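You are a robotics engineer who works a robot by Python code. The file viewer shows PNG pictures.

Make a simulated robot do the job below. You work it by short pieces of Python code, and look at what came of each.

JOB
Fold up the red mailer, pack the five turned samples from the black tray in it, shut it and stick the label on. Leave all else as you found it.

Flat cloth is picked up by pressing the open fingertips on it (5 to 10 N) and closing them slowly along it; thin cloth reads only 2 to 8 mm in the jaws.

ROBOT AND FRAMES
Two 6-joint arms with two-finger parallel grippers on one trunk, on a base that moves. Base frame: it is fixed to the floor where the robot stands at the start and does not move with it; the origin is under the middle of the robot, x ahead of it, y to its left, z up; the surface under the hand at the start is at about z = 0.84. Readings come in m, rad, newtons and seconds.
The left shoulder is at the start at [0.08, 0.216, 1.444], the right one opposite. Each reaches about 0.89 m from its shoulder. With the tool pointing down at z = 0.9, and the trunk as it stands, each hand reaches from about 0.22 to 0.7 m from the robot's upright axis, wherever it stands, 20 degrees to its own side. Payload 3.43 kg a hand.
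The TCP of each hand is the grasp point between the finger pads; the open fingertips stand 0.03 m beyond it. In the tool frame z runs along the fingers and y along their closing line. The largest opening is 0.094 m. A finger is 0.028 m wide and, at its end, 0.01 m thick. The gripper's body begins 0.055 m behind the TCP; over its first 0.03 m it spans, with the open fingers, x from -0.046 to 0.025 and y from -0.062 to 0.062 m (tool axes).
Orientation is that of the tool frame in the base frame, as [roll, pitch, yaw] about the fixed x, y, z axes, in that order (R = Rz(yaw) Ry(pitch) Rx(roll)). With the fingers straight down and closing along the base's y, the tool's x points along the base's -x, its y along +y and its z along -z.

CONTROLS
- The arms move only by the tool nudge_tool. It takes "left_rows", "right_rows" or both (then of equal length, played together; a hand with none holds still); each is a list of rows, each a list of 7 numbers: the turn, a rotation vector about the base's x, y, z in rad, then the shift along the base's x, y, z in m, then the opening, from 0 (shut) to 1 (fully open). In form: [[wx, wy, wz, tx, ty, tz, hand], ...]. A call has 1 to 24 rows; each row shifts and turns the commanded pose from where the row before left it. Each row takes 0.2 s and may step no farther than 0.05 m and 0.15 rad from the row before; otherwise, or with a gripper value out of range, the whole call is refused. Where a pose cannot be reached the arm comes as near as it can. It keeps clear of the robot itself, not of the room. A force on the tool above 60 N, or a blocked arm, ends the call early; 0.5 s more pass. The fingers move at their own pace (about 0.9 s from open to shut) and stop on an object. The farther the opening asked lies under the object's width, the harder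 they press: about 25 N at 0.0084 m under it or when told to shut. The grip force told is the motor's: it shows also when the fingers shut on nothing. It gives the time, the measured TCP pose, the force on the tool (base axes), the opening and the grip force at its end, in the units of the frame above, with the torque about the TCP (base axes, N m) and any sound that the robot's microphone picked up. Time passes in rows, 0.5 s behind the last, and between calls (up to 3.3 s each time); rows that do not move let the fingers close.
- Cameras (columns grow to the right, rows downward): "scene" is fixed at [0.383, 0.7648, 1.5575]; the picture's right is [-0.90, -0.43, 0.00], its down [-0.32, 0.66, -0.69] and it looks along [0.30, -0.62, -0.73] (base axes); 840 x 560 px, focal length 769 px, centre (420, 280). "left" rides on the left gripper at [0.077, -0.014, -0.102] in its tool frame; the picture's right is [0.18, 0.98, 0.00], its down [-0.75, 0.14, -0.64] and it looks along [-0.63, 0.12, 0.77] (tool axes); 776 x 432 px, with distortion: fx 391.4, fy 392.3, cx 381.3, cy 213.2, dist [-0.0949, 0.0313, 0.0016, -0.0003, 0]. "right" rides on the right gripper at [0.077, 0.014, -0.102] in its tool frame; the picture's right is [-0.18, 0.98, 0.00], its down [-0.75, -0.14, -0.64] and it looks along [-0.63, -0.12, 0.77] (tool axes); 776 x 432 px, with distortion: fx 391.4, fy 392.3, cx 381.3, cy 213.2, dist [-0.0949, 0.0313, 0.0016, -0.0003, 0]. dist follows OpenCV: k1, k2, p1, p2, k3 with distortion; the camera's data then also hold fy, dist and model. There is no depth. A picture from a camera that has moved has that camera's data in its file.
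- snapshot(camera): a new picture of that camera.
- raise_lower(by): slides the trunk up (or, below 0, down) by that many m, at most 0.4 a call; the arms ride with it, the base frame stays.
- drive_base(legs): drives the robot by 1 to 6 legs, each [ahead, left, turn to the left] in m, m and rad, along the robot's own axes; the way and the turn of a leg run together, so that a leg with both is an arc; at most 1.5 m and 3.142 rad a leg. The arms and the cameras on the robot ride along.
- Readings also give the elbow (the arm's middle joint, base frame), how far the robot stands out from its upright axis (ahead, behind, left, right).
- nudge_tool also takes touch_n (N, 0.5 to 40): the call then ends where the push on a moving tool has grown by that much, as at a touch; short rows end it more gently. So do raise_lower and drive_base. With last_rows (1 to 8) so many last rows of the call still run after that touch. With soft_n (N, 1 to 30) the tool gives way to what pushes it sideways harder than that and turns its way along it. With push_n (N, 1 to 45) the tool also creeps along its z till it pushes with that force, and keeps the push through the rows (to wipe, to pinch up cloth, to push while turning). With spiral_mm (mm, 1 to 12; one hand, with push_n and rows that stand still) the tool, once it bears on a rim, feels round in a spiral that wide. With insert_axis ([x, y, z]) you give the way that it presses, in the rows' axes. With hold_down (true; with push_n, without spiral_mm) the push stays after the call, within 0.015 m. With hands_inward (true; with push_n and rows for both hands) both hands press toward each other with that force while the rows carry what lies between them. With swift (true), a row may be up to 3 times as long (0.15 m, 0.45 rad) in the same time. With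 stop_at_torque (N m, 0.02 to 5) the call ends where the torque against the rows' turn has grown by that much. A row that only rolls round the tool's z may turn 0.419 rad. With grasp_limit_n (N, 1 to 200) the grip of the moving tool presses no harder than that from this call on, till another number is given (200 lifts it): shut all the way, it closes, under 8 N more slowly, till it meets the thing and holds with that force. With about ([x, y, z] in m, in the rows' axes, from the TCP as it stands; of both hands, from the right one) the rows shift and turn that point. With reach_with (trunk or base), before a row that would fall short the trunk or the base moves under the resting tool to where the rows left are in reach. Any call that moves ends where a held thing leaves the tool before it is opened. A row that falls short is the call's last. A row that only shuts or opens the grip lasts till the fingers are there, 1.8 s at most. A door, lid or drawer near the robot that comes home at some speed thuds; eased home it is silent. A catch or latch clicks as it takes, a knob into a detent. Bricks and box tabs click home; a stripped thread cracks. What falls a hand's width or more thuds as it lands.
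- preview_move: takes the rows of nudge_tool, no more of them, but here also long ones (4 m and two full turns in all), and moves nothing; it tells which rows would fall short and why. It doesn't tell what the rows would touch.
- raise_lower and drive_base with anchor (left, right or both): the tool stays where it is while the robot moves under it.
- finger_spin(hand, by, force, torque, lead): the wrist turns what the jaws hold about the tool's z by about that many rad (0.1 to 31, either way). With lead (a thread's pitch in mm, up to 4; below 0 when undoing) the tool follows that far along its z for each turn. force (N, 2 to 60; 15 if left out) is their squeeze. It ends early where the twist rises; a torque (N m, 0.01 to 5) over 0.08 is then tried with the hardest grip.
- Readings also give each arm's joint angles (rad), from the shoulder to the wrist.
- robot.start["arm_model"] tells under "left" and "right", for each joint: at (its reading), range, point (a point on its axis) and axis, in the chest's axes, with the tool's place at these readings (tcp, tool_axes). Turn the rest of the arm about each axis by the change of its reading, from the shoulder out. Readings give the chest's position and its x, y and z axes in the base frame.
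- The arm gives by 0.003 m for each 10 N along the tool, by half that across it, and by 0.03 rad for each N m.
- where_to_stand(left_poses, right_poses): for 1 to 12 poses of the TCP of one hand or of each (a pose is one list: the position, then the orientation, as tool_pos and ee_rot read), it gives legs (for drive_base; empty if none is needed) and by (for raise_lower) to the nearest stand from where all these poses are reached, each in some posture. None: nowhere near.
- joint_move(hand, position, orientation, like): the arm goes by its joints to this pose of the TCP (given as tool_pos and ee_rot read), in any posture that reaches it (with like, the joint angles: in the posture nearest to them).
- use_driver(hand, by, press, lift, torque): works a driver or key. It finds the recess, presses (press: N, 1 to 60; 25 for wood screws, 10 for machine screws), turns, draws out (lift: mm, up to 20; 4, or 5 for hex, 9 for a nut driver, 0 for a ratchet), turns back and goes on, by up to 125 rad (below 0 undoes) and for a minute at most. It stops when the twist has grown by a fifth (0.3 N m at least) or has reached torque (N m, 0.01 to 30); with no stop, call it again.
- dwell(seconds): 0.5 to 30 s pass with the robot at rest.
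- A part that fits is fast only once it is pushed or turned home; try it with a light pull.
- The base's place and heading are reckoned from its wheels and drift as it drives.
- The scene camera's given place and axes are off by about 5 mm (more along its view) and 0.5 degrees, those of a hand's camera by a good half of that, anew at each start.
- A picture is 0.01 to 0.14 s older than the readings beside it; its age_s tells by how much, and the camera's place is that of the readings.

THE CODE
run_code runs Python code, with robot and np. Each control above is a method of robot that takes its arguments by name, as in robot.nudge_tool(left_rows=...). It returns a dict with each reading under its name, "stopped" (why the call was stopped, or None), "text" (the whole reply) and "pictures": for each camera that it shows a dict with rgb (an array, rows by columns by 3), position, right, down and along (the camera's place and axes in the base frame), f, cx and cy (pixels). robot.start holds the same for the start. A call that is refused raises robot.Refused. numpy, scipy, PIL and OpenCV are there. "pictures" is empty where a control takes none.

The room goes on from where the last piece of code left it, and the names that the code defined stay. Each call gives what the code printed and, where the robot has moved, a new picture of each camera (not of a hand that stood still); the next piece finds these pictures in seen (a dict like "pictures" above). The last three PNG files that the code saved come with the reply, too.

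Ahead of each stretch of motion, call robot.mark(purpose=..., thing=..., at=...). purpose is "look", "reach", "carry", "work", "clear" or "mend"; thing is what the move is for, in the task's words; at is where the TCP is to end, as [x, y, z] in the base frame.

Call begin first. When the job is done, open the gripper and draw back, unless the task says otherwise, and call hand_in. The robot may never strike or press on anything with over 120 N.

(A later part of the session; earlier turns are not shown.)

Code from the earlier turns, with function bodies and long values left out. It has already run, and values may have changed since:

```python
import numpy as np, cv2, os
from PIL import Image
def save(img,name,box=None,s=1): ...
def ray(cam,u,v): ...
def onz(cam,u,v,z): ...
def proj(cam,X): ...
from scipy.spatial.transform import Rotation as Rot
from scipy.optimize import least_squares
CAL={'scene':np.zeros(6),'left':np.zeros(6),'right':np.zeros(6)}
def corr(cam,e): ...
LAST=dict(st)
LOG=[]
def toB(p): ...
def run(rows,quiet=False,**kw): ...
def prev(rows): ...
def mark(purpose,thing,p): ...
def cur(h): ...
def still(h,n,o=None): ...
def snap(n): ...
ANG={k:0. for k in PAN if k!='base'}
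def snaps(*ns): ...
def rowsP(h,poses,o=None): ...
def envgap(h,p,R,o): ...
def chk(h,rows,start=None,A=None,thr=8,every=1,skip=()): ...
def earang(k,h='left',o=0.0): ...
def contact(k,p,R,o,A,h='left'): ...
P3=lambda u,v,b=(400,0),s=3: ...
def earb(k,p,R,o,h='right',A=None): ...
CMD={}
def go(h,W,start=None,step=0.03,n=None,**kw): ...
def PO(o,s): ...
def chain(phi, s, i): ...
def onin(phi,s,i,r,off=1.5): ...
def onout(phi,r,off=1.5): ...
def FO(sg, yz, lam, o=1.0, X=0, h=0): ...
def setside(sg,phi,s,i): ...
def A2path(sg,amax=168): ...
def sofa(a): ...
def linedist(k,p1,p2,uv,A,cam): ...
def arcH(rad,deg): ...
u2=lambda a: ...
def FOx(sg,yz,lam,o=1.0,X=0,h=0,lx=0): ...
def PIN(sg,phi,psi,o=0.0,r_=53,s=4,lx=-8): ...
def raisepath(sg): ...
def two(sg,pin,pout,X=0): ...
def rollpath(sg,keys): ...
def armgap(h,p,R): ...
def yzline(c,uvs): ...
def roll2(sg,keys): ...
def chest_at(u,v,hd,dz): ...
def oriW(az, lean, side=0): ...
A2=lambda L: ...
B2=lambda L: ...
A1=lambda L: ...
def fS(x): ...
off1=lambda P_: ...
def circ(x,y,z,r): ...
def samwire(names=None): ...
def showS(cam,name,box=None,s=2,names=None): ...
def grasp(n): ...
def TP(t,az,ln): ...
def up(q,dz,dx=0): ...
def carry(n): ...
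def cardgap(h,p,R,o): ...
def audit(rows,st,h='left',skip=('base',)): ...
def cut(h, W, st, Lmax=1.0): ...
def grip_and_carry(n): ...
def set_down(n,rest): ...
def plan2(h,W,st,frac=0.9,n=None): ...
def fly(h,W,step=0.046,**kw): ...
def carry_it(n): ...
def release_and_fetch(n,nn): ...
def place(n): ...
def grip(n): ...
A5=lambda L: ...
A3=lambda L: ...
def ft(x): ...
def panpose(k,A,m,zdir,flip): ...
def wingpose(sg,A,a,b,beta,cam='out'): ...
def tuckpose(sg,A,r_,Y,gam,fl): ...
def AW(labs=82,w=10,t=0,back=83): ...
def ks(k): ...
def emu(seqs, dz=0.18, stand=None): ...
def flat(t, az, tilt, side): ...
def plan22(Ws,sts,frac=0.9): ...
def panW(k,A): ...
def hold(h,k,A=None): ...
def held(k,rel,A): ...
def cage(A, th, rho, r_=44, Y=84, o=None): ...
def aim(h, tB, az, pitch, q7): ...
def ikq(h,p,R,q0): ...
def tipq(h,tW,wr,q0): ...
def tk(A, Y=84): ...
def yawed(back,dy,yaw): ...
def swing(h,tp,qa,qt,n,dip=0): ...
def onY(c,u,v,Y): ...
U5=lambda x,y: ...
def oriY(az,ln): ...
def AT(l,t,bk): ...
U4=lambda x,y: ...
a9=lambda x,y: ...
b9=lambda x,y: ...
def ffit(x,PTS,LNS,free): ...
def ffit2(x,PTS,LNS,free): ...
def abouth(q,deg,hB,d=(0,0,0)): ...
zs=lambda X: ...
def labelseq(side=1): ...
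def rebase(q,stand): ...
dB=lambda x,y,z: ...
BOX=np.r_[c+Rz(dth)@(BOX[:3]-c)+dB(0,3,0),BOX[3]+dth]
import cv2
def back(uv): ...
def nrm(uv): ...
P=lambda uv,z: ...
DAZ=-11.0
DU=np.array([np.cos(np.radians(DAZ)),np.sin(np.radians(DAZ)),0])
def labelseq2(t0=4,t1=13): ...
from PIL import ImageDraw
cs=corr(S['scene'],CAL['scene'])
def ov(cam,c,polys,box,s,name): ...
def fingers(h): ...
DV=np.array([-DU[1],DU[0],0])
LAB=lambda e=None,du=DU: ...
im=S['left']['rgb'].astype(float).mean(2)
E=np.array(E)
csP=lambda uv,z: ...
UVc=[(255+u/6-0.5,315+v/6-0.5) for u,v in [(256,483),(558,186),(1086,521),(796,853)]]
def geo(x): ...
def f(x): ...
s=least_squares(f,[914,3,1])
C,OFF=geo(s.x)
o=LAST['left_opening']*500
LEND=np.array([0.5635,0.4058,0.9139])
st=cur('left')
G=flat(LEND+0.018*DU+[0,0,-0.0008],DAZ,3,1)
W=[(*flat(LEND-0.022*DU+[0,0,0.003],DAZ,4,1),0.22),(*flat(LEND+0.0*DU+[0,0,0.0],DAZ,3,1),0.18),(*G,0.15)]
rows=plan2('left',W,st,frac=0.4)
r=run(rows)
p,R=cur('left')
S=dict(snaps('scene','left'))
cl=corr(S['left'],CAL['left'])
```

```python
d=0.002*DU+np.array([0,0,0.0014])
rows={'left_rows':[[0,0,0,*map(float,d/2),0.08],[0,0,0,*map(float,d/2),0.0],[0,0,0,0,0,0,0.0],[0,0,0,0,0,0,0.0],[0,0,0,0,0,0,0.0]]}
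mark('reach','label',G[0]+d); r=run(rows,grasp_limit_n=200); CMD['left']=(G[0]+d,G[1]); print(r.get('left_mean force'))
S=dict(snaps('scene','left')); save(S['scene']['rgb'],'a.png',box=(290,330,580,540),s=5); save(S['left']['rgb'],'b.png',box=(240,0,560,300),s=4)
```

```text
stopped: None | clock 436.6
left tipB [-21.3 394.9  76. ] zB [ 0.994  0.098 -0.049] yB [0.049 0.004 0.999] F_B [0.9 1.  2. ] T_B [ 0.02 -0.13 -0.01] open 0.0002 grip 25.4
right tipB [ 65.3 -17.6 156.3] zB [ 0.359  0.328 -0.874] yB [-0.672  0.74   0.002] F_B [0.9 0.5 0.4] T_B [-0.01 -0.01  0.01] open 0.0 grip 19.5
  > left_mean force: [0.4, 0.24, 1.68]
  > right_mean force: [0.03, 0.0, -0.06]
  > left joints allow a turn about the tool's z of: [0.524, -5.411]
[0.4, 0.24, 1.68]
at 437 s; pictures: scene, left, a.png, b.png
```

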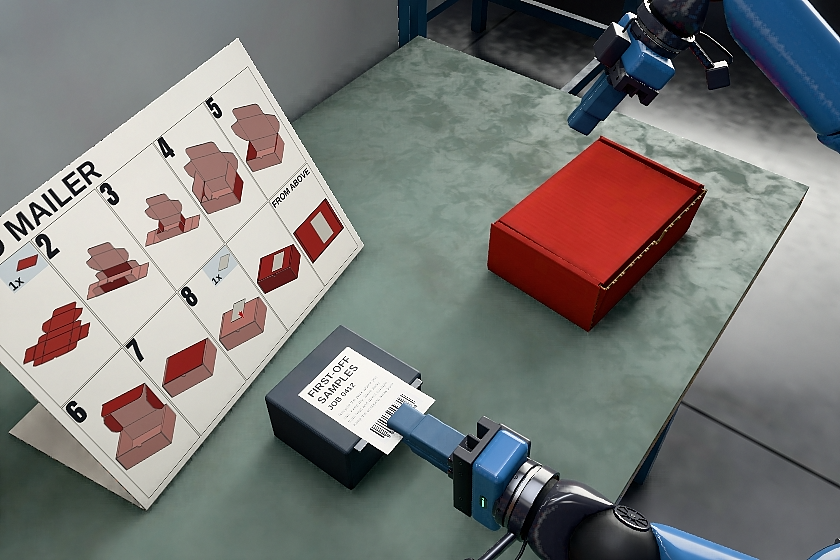

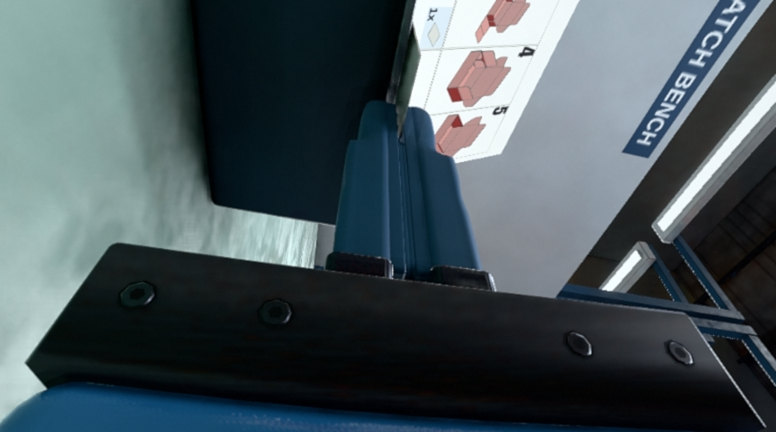

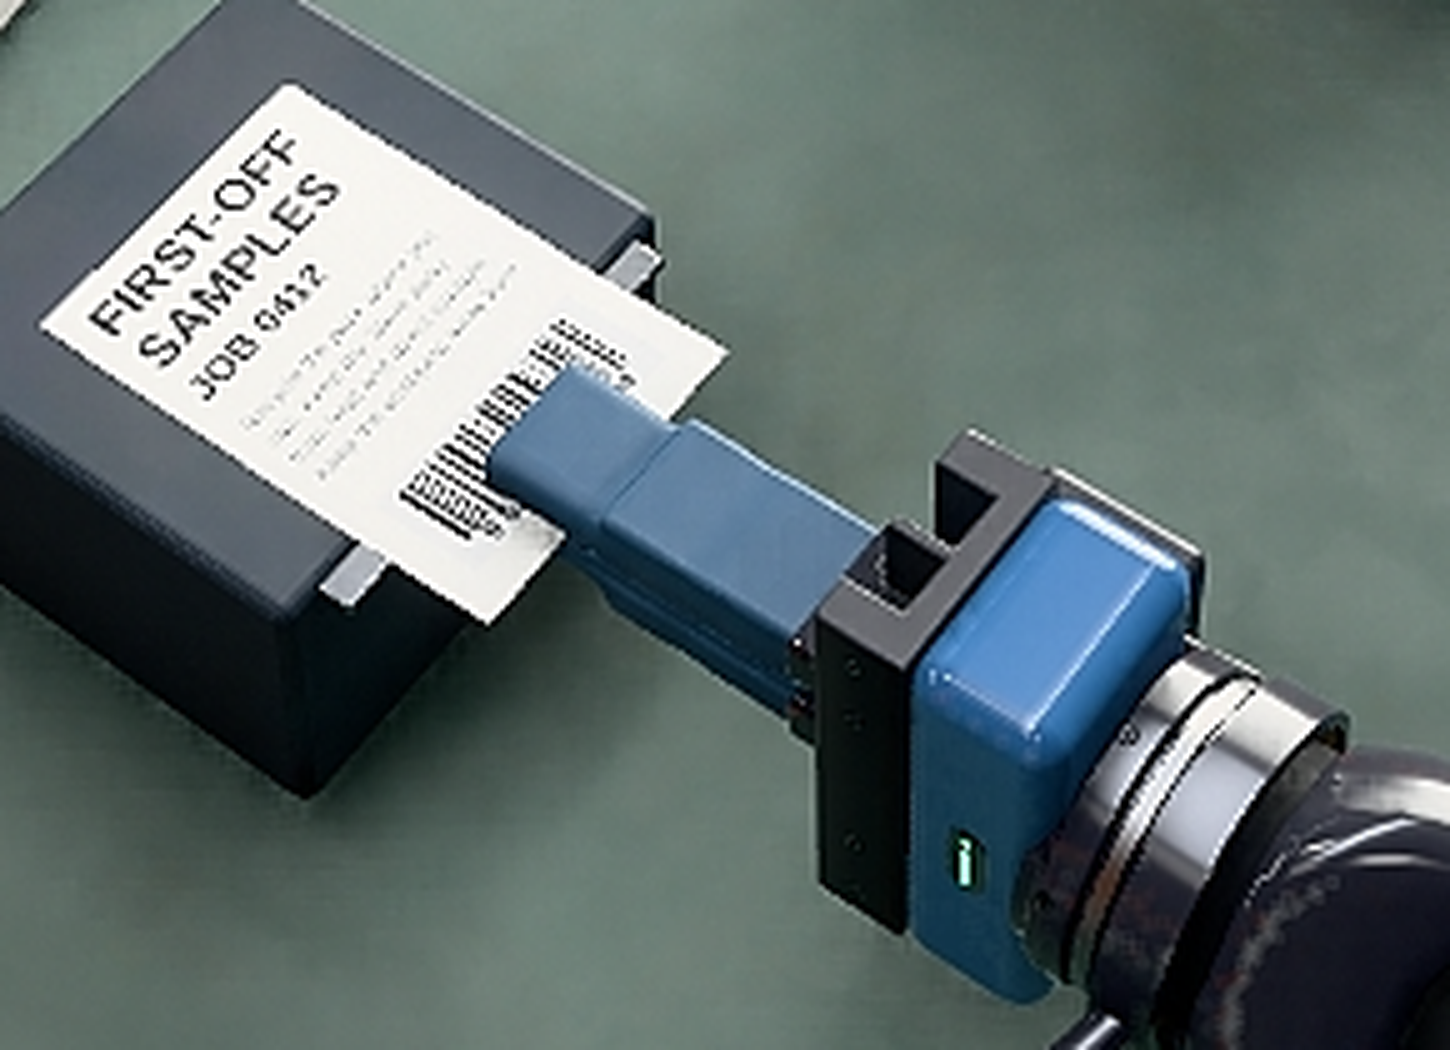

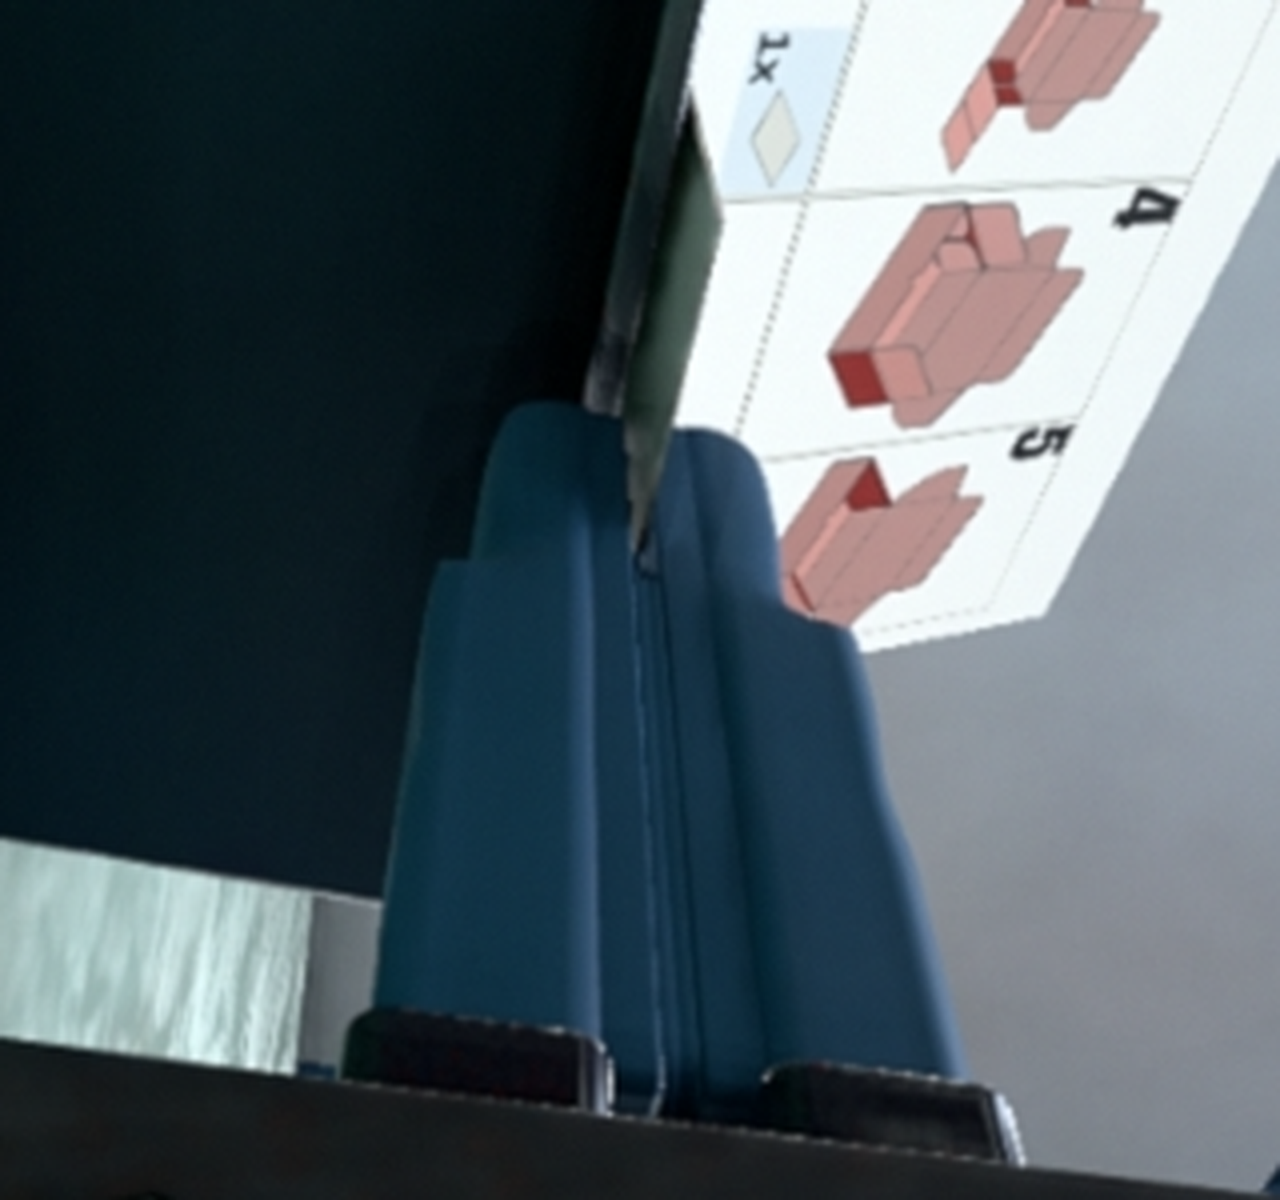

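```python
G=CMD['left']; GR=cur('left')
P_=[(G[0]-a*DU+np.array([0,0,b]),G[1],0.0) for a,b in [(0,0),(0.004,0.001),(0.010,0.003),(0.017,0.006),(0.024,0.010)]]
rows=rowsP('left',P_); rows['left_rows']+=still('left',2,0)['left_rows']
mark('work','label',P_[-1][0]); r=run(rows,touch_n=7); CMD['left']=P_[-1][:2] if not r['stopped'] else None
S=dict(snaps('scene','left')); save(S['scene']['rgb'],'a.png',box=(260,310,550,520),s=5); save(S['left']['rgb'],'b.png',box=(240,0,560,300),s=4)
```

```text
stopped: stopped in row 2 (left hand): the force on the tool changed by as much as was asked; the commanded pose now lies on the row's line, as far along as the tool got | clock 437.5
left tipB [-23.3 394.5  76.7] zB [ 0.994  0.099 -0.047] yB [0.046 0.005 0.999] F_B [-2.2  0.1  1.3] T_B [-0.03 -0.05 -0.17] open 0.0002 grip 25.3
right tipB [ 64.4 -16.9 156.1] zB [ 0.36   0.329 -0.873] yB [-0.672  0.74   0.002] F_B [-0.2 -0.5 -0.4] T_B [ 0.   -0.01  0.01] open 0.0 grip 19.7
  > left joints allow a turn about the tool's z of: [0.524, -5.411]
  > stopped in row 2 (left hand): the force on the tool changed by as much as was asked; the commanded pose now lies on the row's line, as far along as the tool got
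at 438 s; pictures: scene, a.png, b.png
```

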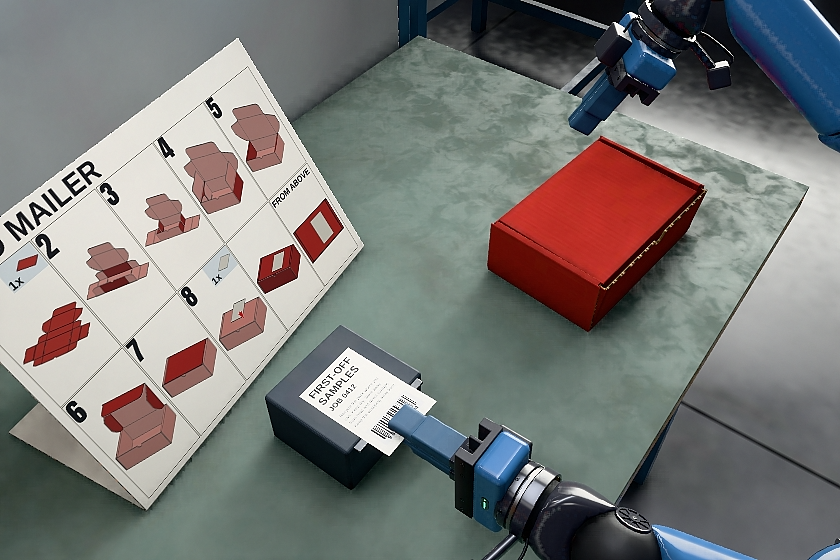

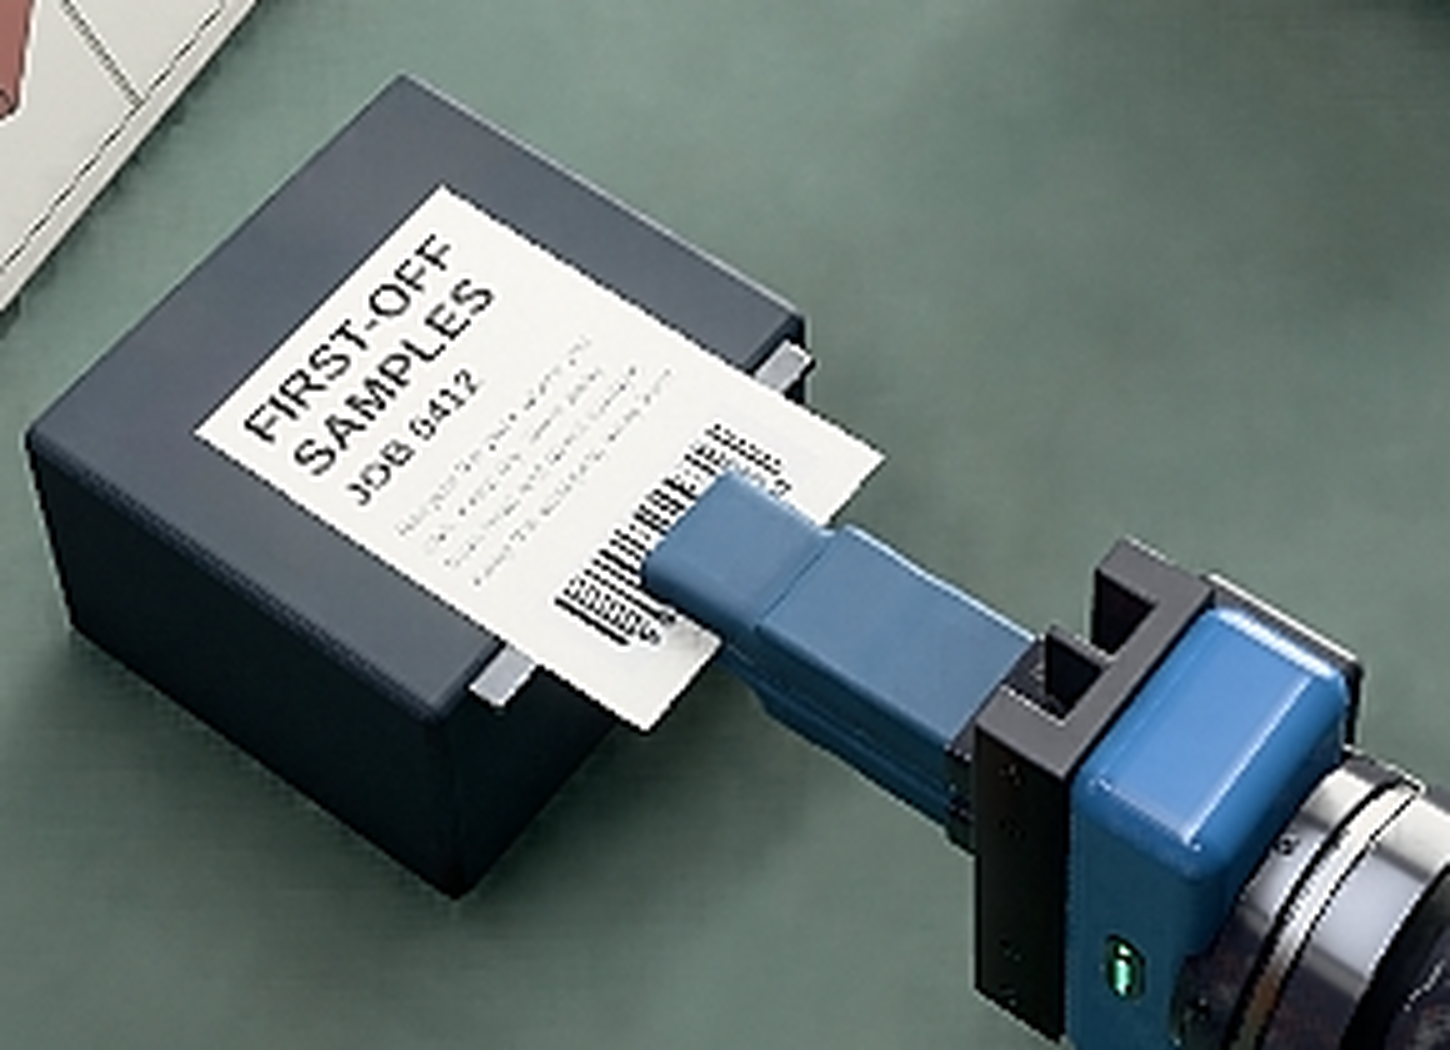

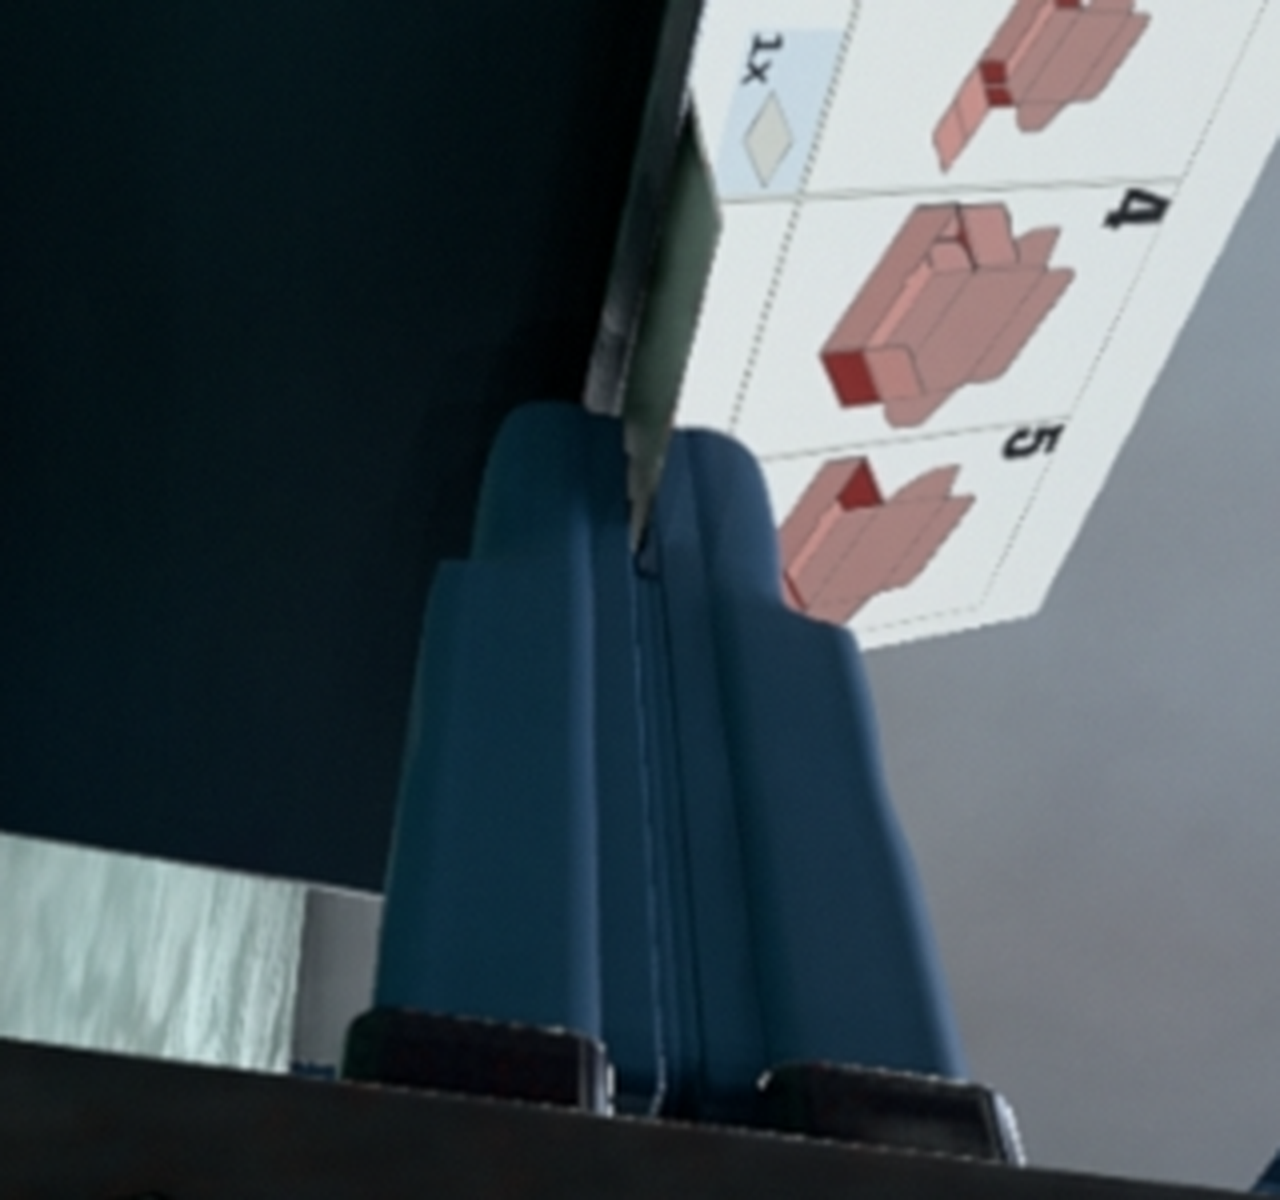

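```python
print(r['text'][:900])
def shift(a,b,box):
    A_=cv2.cvtColor(a,cv2.COLOR_RGB2GRAY).astype(np.float32); B_=cv2.cvtColor(b,cv2.COLOR_RGB2GRAY).astype(np.float32)
    T_=A_[box[1]:box[3],box[0]:box[2]]; w=np.float32([[1,0,box[0]],[0,1,box[1]]])
    cc,w=cv2.findTransformECC(T_,B_,w,cv2.MOTION_TRANSLATION,(3,100,1e-6),None,3); return (w[:,2]-box[:2]).round(2)
REFS=REF0 if 'REF0' in globals() else None
now=snap('scene')['rgb']; old=seen['scene']['rgb']
olds=[x['pictures']['scene']['rgb'] for x in LOG if x.get('pictures') and 'scene' in x['pictures']]
print(len(olds)); old=robot.start['pictures']['scene']['rgb']
for nm,bx in [('disp far corner',(325,318,360,342)),('disp left corner',(258,385,285,440)),('disp foot',(330,465,365,498)),('label text',(305,355,360,405)),('label mid',(345,385,385,410)),('card',(130,330,230,430))]:
    print(nm,shift(old,now,bx))
```

```text
clock: 437.5
left_tool_pos: [0.5522, 0.4079, 0.9178]
left_ee_rot: [1.619, 0.001, 1.384]
left_force: [-2.1, 0.7, 1.3]
left_ft_torque: [-0.04, -0.04, -0.17]
left_opening: 0.0002
left_finger_force: 25.3
left_joint angles: [0.372, 0.175, 0.0, 1.618, 0.969, -0.457, -2.506]
left_elbow: [0.0389, 0.3886, 0.8936]
right_tool_pos: [0.5364, -0.0228, 1.0223]
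right_ee_rot: [3.14, 0.51, -2.693]
right_force: [-0.3, -0.4, -0.4]
right_ft_torque: [0.0, -0.01, 0.01]
right_opening: 0.0
right_finger_force: 19.7
right_joint angles: [-0.164, 0.895, 0.0, 1.297, 0.229, -1.728, -0.384]
right_elbow: [0.1649, -0.0605, 1.0447]
left joints allow a turn about the tool's z of: [0.524, -5.411]
trunk travel left (down, up): [-0.575, 0.265]
robot x, y, heading: [-0.1771, 0.1721, -0.192]
stands out: [0.764, 0.406, 0.471, 0.357]
chest position: [-0.1768, 0.174, 1.2439]
chest axes: [[0.9824, -0.1868, 0.0002], [0.1868, 0.9824,
0
disp far corner [-0.05 -0.03]
disp left corner [-0.02 -0.02]
disp foot [0.66 0.36]
label text [0.98 1.26]
label mid [1.06 1.28]
card [-0.02 -0.  ]
at 438 s; pictures: none, as the robot has not moved
```

```python
p0,R0_=cur('left'); t0=p0+R0_[:,2]*0.03; far=t0+0.096*DU
def peel(a,extra=0):
    Rr=Rot.from_rotvec(np.array([-DU[1],DU[0],0])*np.radians(a)).as_matrix()
    return far+Rr@(p0-far)+extra*DU,Rr@R0_,0.0
P_=[peel(a,e) for a,e in [(0,0),(1.5,-0.0003),(3.5,-0.0003),(6,0),(9,0.0002),(12,0.0004)]]
rows=rowsP('left',P_); rows['left_rows']+=still('left',2,0)['left_rows']; prev(rows)
mark('work','label',P_[-1][0]); r=run(rows,touch_n=9); CMD['left']=P_[-1][:2] if not r['stopped'] else None
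S=dict(snaps('scene','left')); save(S['scene']['rgb'],'a.png',box=(260,290,550,510),s=5); save(S['left']['rgb'],'b.png',box=(240,0,560,300),s=4)
```

```text
preview: every row is in reach
stopped: None | clock 439.4
left tipB [-18.6 393.9  92.8] zB [ 0.962  0.093 -0.258] yB [0.257 0.024 0.966] F_B [0.2 0.3 0.1] T_B [ 0.03  0.01 -0.03] open 0.0002 grip 25.2
right tipB [ 65.3 -18.1 155.8] zB [ 0.359  0.329 -0.873] yB [-0.672  0.74   0.002] F_B [-0.1  0.6  0. ] T_B [-0.03 -0.01  0.01] open 0.0 grip 19.8
  > left_mean force: [0.35, 0.27, 0.24]
  > right_mean force: [-0.03, 0.04, -0.11]
  > left joints allow a turn about the tool's z of: [0.873, -5.061]
at 439 s; pictures: scene, left, a.png, b.png
```

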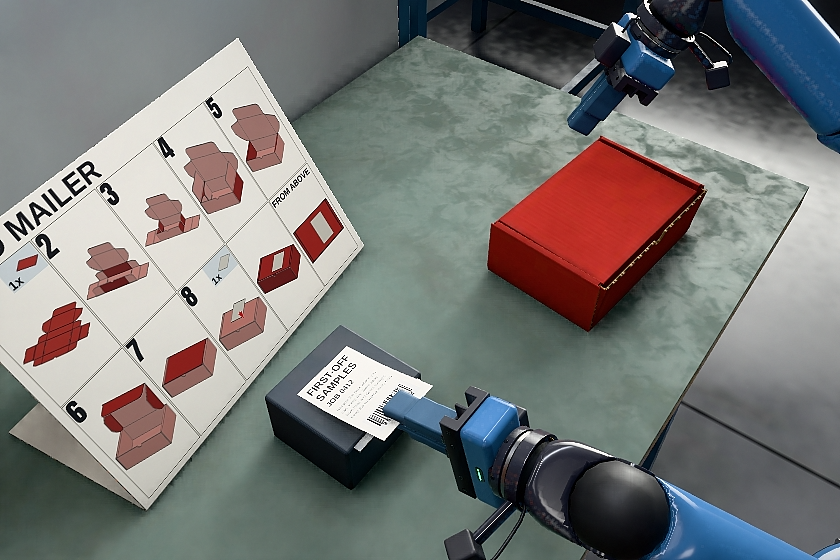

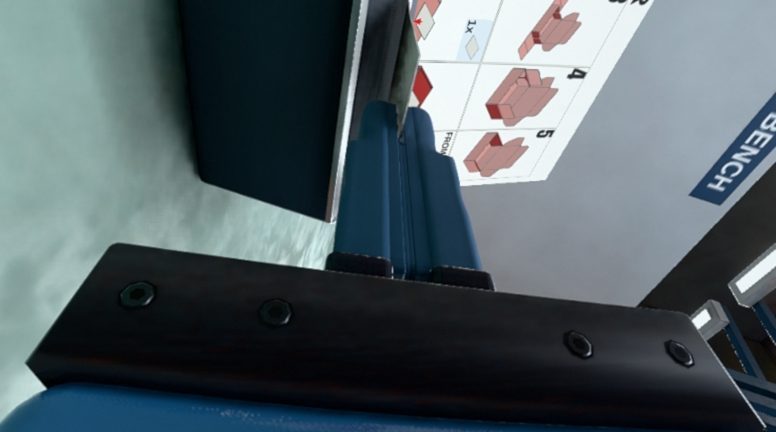

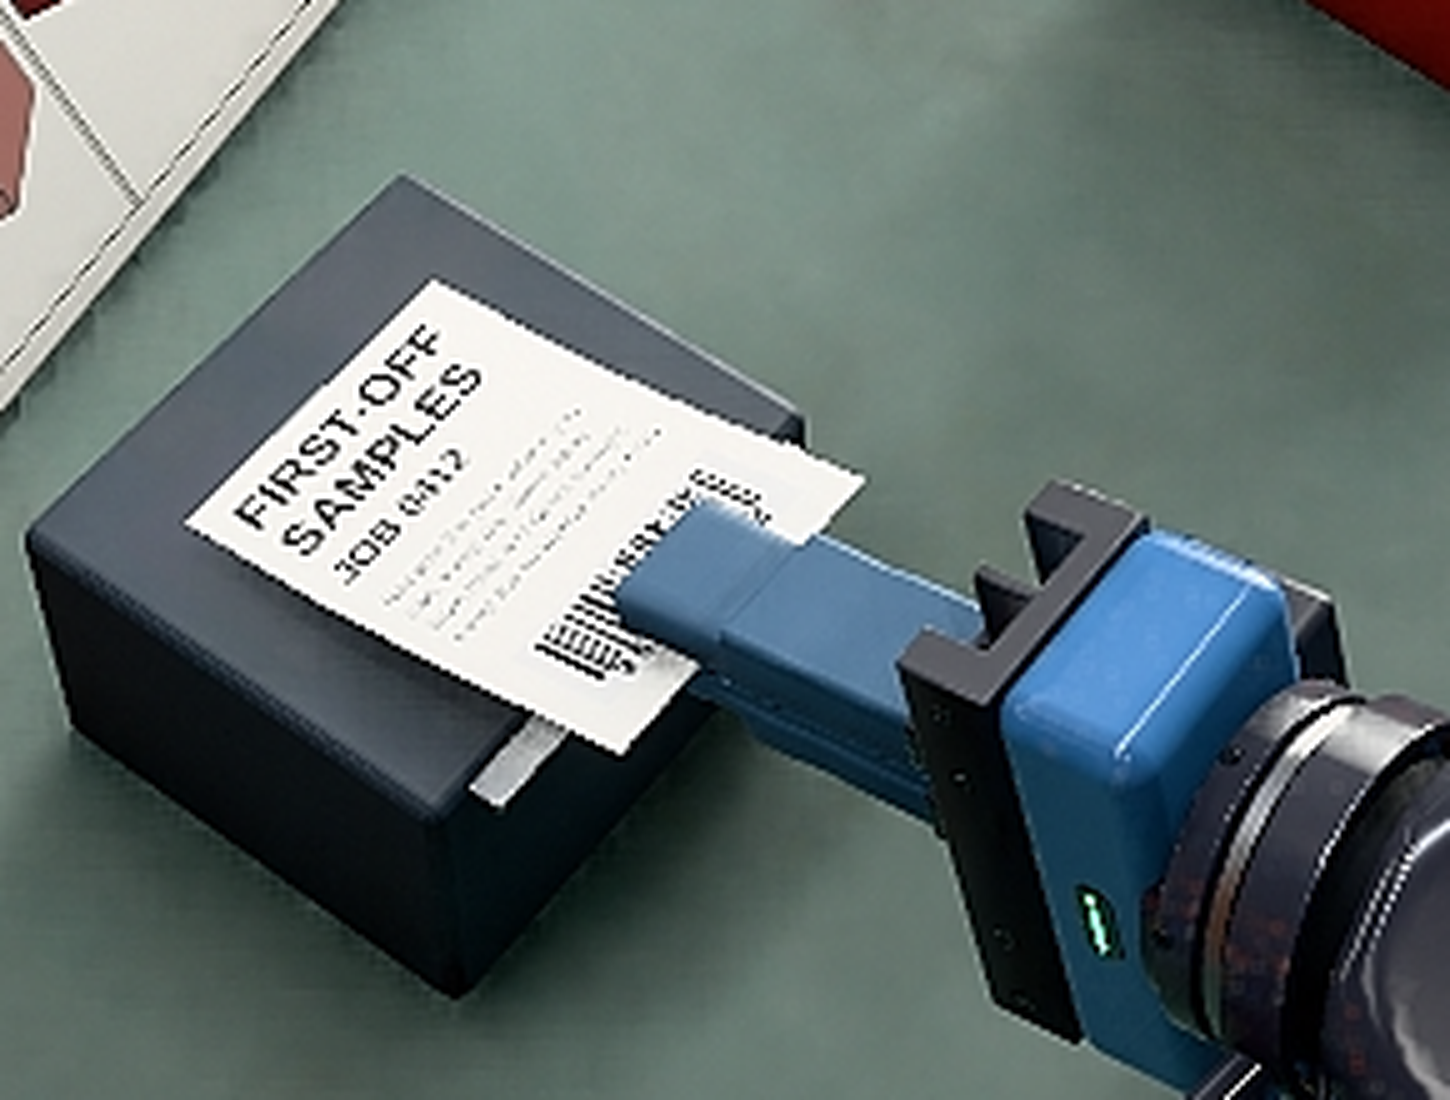

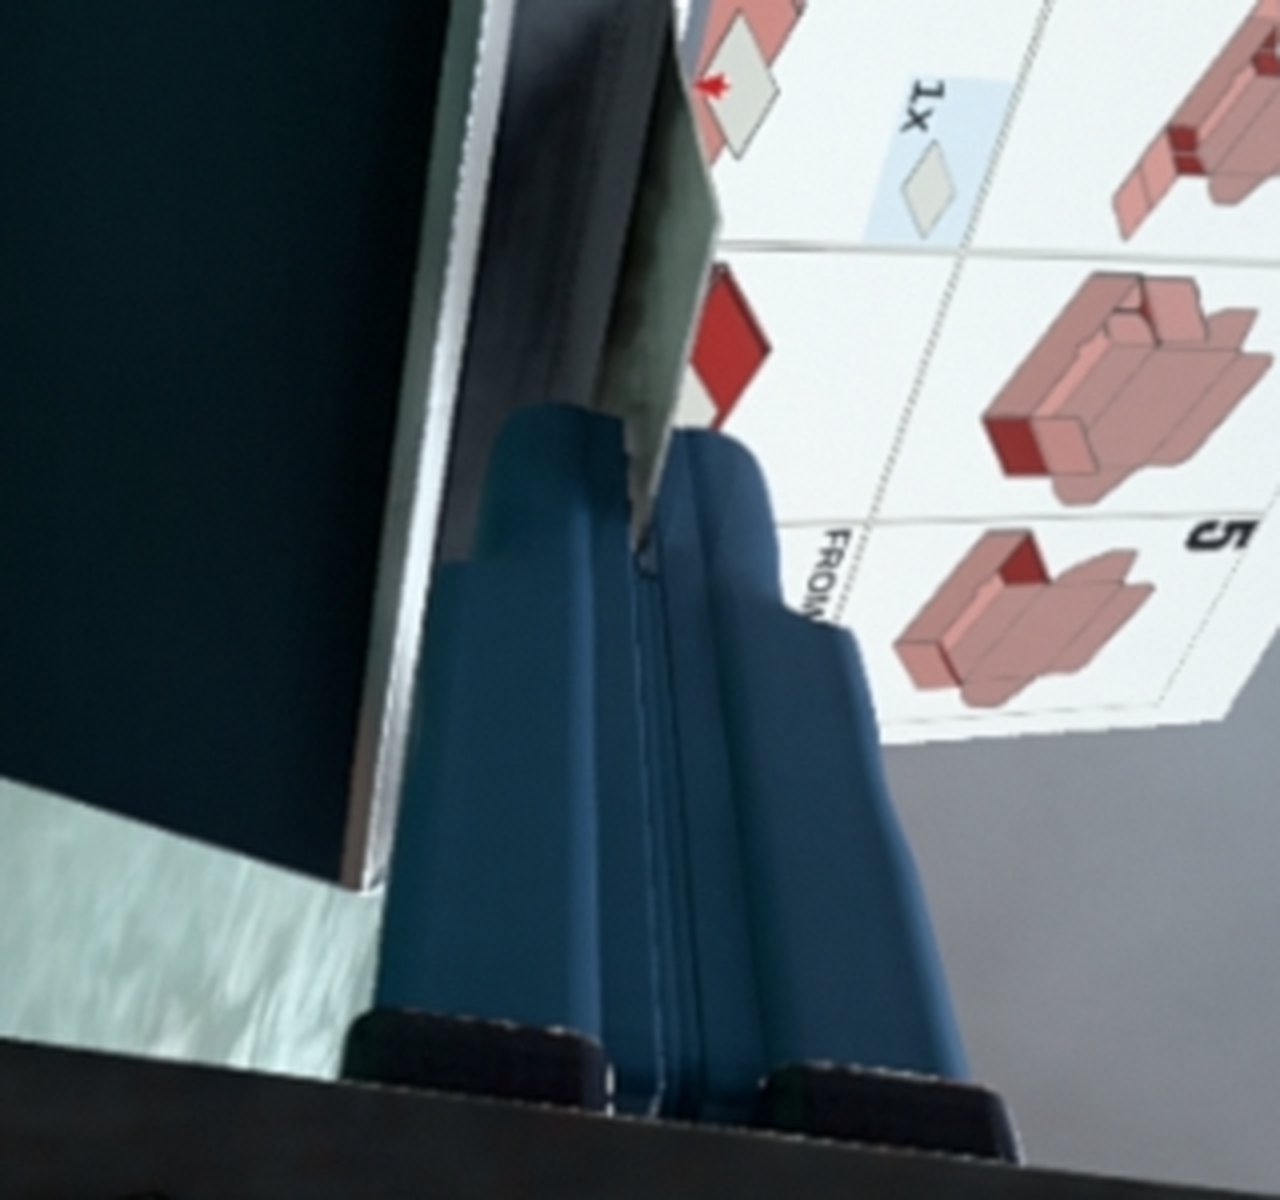

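```python
st=CMD['left']; W=[(st[0]+np.array([0,0,0.025])-0.002*DU,st[1],0.0),(st[0]+np.array([0,0,0.05])-0.012*DU-0.004*DV,st[1],0.0)]
rows=plan2('left',W,st,frac=0.3); prev(rows)
mark('carry','label',W[-1][0]); r=run(rows,touch_n=7); CMD['left']=W[-1][:2] if not r['stopped'] else None
S=dict(snaps('scene','left','right')); save(S['scene']['rgb'],'a.png',box=(260,270,550,500),s=5); save(S['right']['rgb'][::-1,::-1],'b.png',box=(0,180,260,400),s=5)
```

```text
preview: every row is in reach
stopped: None | clock 441.9
left tipB [-30.5 389.6 144.5] zB [ 0.962  0.094 -0.258] yB [0.257 0.024 0.966] F_B [ 0.5 -0.2 -0.9] T_B [-0.01  0.05  0.03] open 0.0002 grip 25.5
right tipB [ 65.3 -18.1 155.7] zB [ 0.359  0.328 -0.874] yB [-0.672  0.74   0.002] F_B [ 0.8 -0.4 -0.9] T_B [ 0.01  0.03 -0.01] open 0.0 grip 19.5
  > left joints allow a turn about the tool's z of: [1.047, -4.887]
at 442 s; pictures: scene, left, a.png, b.png
```

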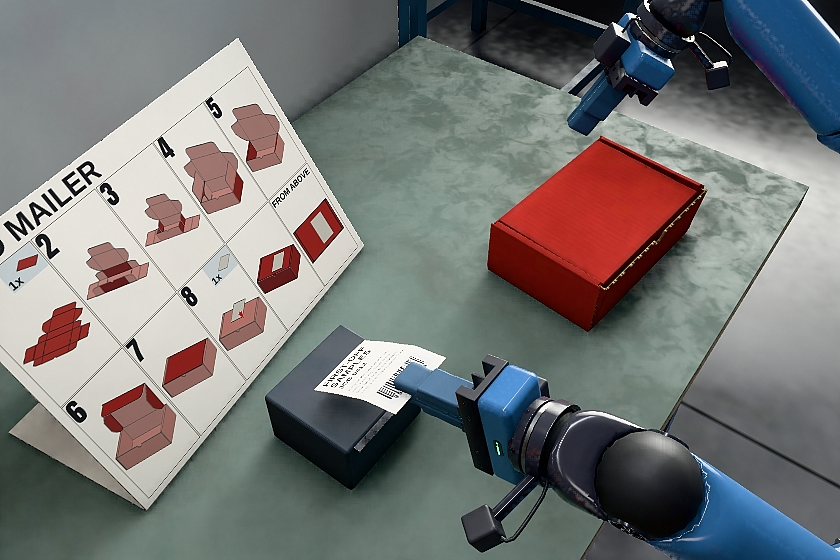

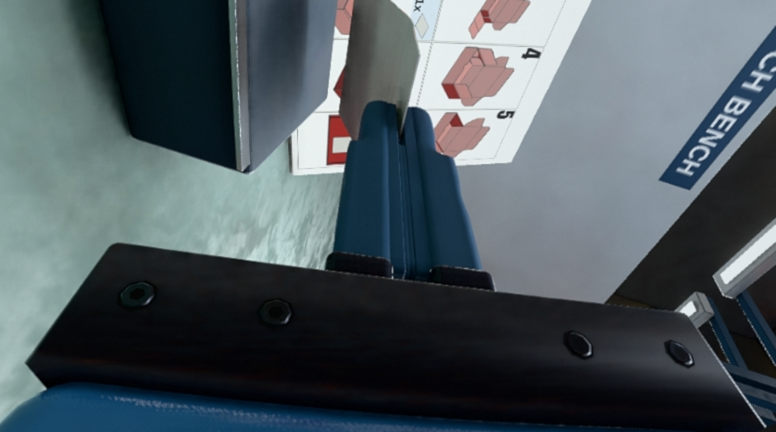

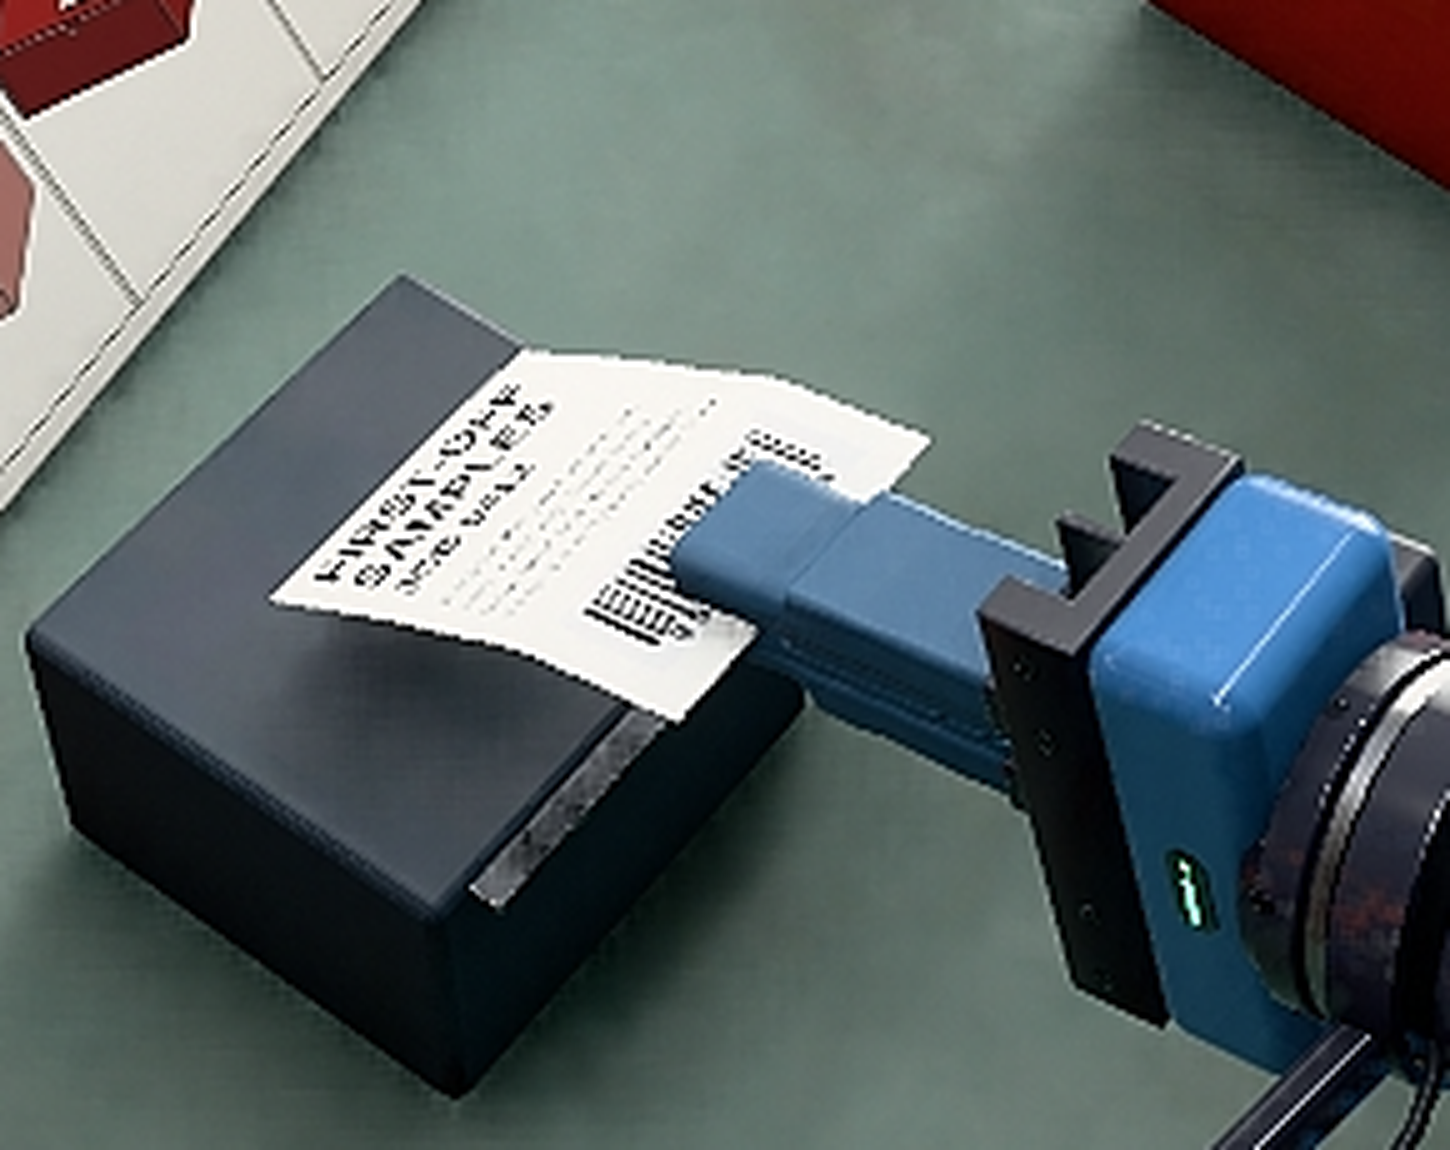

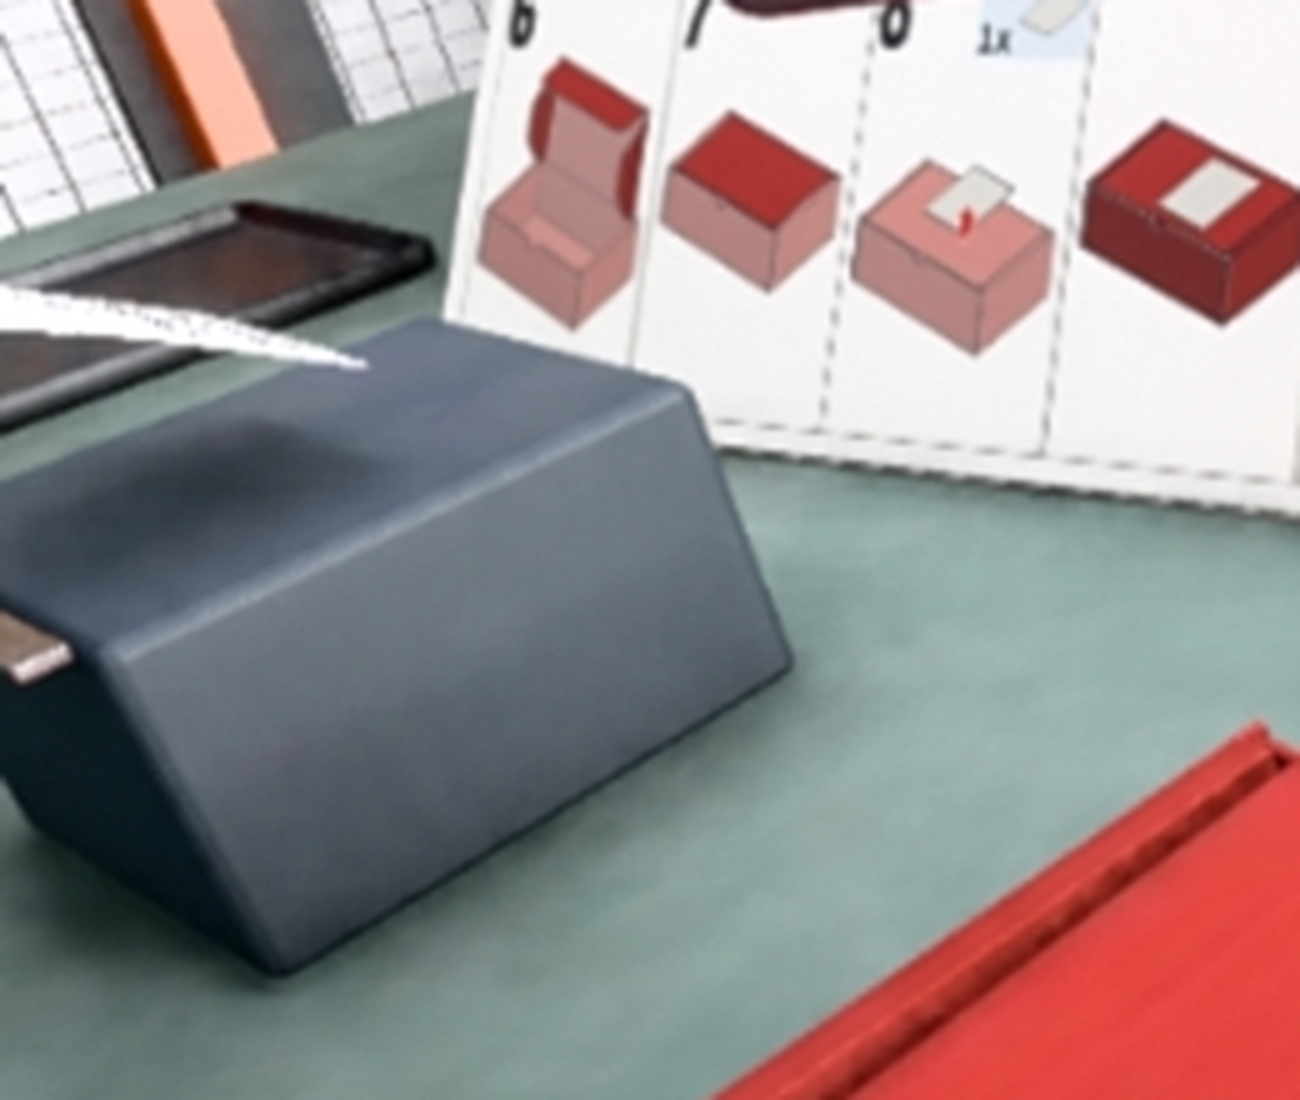

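```python
cs=corr(S['scene'],CAL['scene']); cr=corr(S['right'],CAL['right']); p,R=cur('left'); t=p+R[:,2]*0.03
def rayd(c,uv):
    d=np.array(ray(c,*uv)); return d[-1] if d.ndim>1 else d
def onplane(c,uv,q,n,off=0):
    o=np.array(c['position'])+off; d=rayd(c,uv); return o+d*((q-o)@n)/(d@n)
px=lambda uv:(260+uv[0]/5-0.5,270+uv[1]/5-0.5)
for x0 in (0,-1.5,1.5):
  print('x0',x0)
  for side,L in ((1,[(682,723),(520,652),(395,620),(270,600)]),(-1,[(932,438),(775,376),(650,357),(525,348)])):
    Q=[onplane(cs,px(u),p+R[:,0]*(side*0.039+x0/1000),R[:,0],OFF) for u in L]
    print(' ',[((q-t)@R*1000).round(1)[[2,1]].tolist() for q in Q],'len',round(sum(np.linalg.norm(Q[i+1]-Q[i]) for i in range(3))*1000,1),'z far',Q[-1][2].round(4))
uvR=(775-(368/5-0.5),431-(180+366/5-0.5)); a=np.array(cs['position'])+OFF; da=rayd(cs,px((525,348))); b=np.array(cr['position']); db=rayd(cr,uvR)
k=np.linalg.lstsq(np.c_[da,-db],b-a,rcond=None)[0]; print('tri far right',((a+k[0]*da-t)@R*1000).round(1),((b+k[1]*db-t)@R*1000).round(1))
ANG.update(lid=92,back=90,front=85,tuck=88)
for nm,uv,z in [('sideL front outer',(648,883),81),('sideL back outer',(108,568),81),('sideR back outer',(655,129),81),('sideR front outer',(1168,378),81)]:
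    print(nm,toB(onz(cs,470+uv[0]/5-0.5,110+uv[1]/5-0.5,0.84+z/1000)).round(1))
save(S['scene']['rgb'],'a.png',box=(470,110,730,350),s=5)
print('R cam back-left corner',toB(onz(cr,775-(1258/5-0.5),431-(180+723/5-0.5),0.921)-OFF).round(1))
```

```text
x0 0
  [[-23.0, 2.2], [15.8, 0.7], [50.6, -8.2], [89.8, -22.0]] len 116.4 z far 0.9401
  [[-19.5, -0.6], [18.2, -0.4], [52.7, -9.7], [90.9, -22.9]] len 113.9 z far 0.9388
x0 -1.5
  [[-21.0, -0.4], [18.0, -2.0], [53.0, -10.9], [92.5, -24.8]] len 117.0 z far 0.9367
  [[-17.9, -2.6], [19.9, -2.5], [54.6, -11.8], [93.0, -25.0]] len 114.3 z far 0.9362
x0 1.5
  [[-25.0, 4.8], [13.6, 3.3], [48.2, -5.5], [87.2, -19.3]] len 115.8 z far 0.9434
  [[-21.1, 1.5], [16.4, 1.6], [50.9, -7.6], [88.9, -20.7]] len 113.4 z far 0.9414
tri far right [-39.1 -23.   91. ] [-38.9 -23.7  90.3]
sideL front outer [-77.4 116.7  81. ]
sideL back outer [ 76.5 118.2  81. ]
sideR back outer [  76.4 -118.8   81. ]
sideR front outer [ -78.  -118.9   81. ]
R cam back-left corner [ 76.9 115.8  81. ]
at 442 s; pictures: a.png
```

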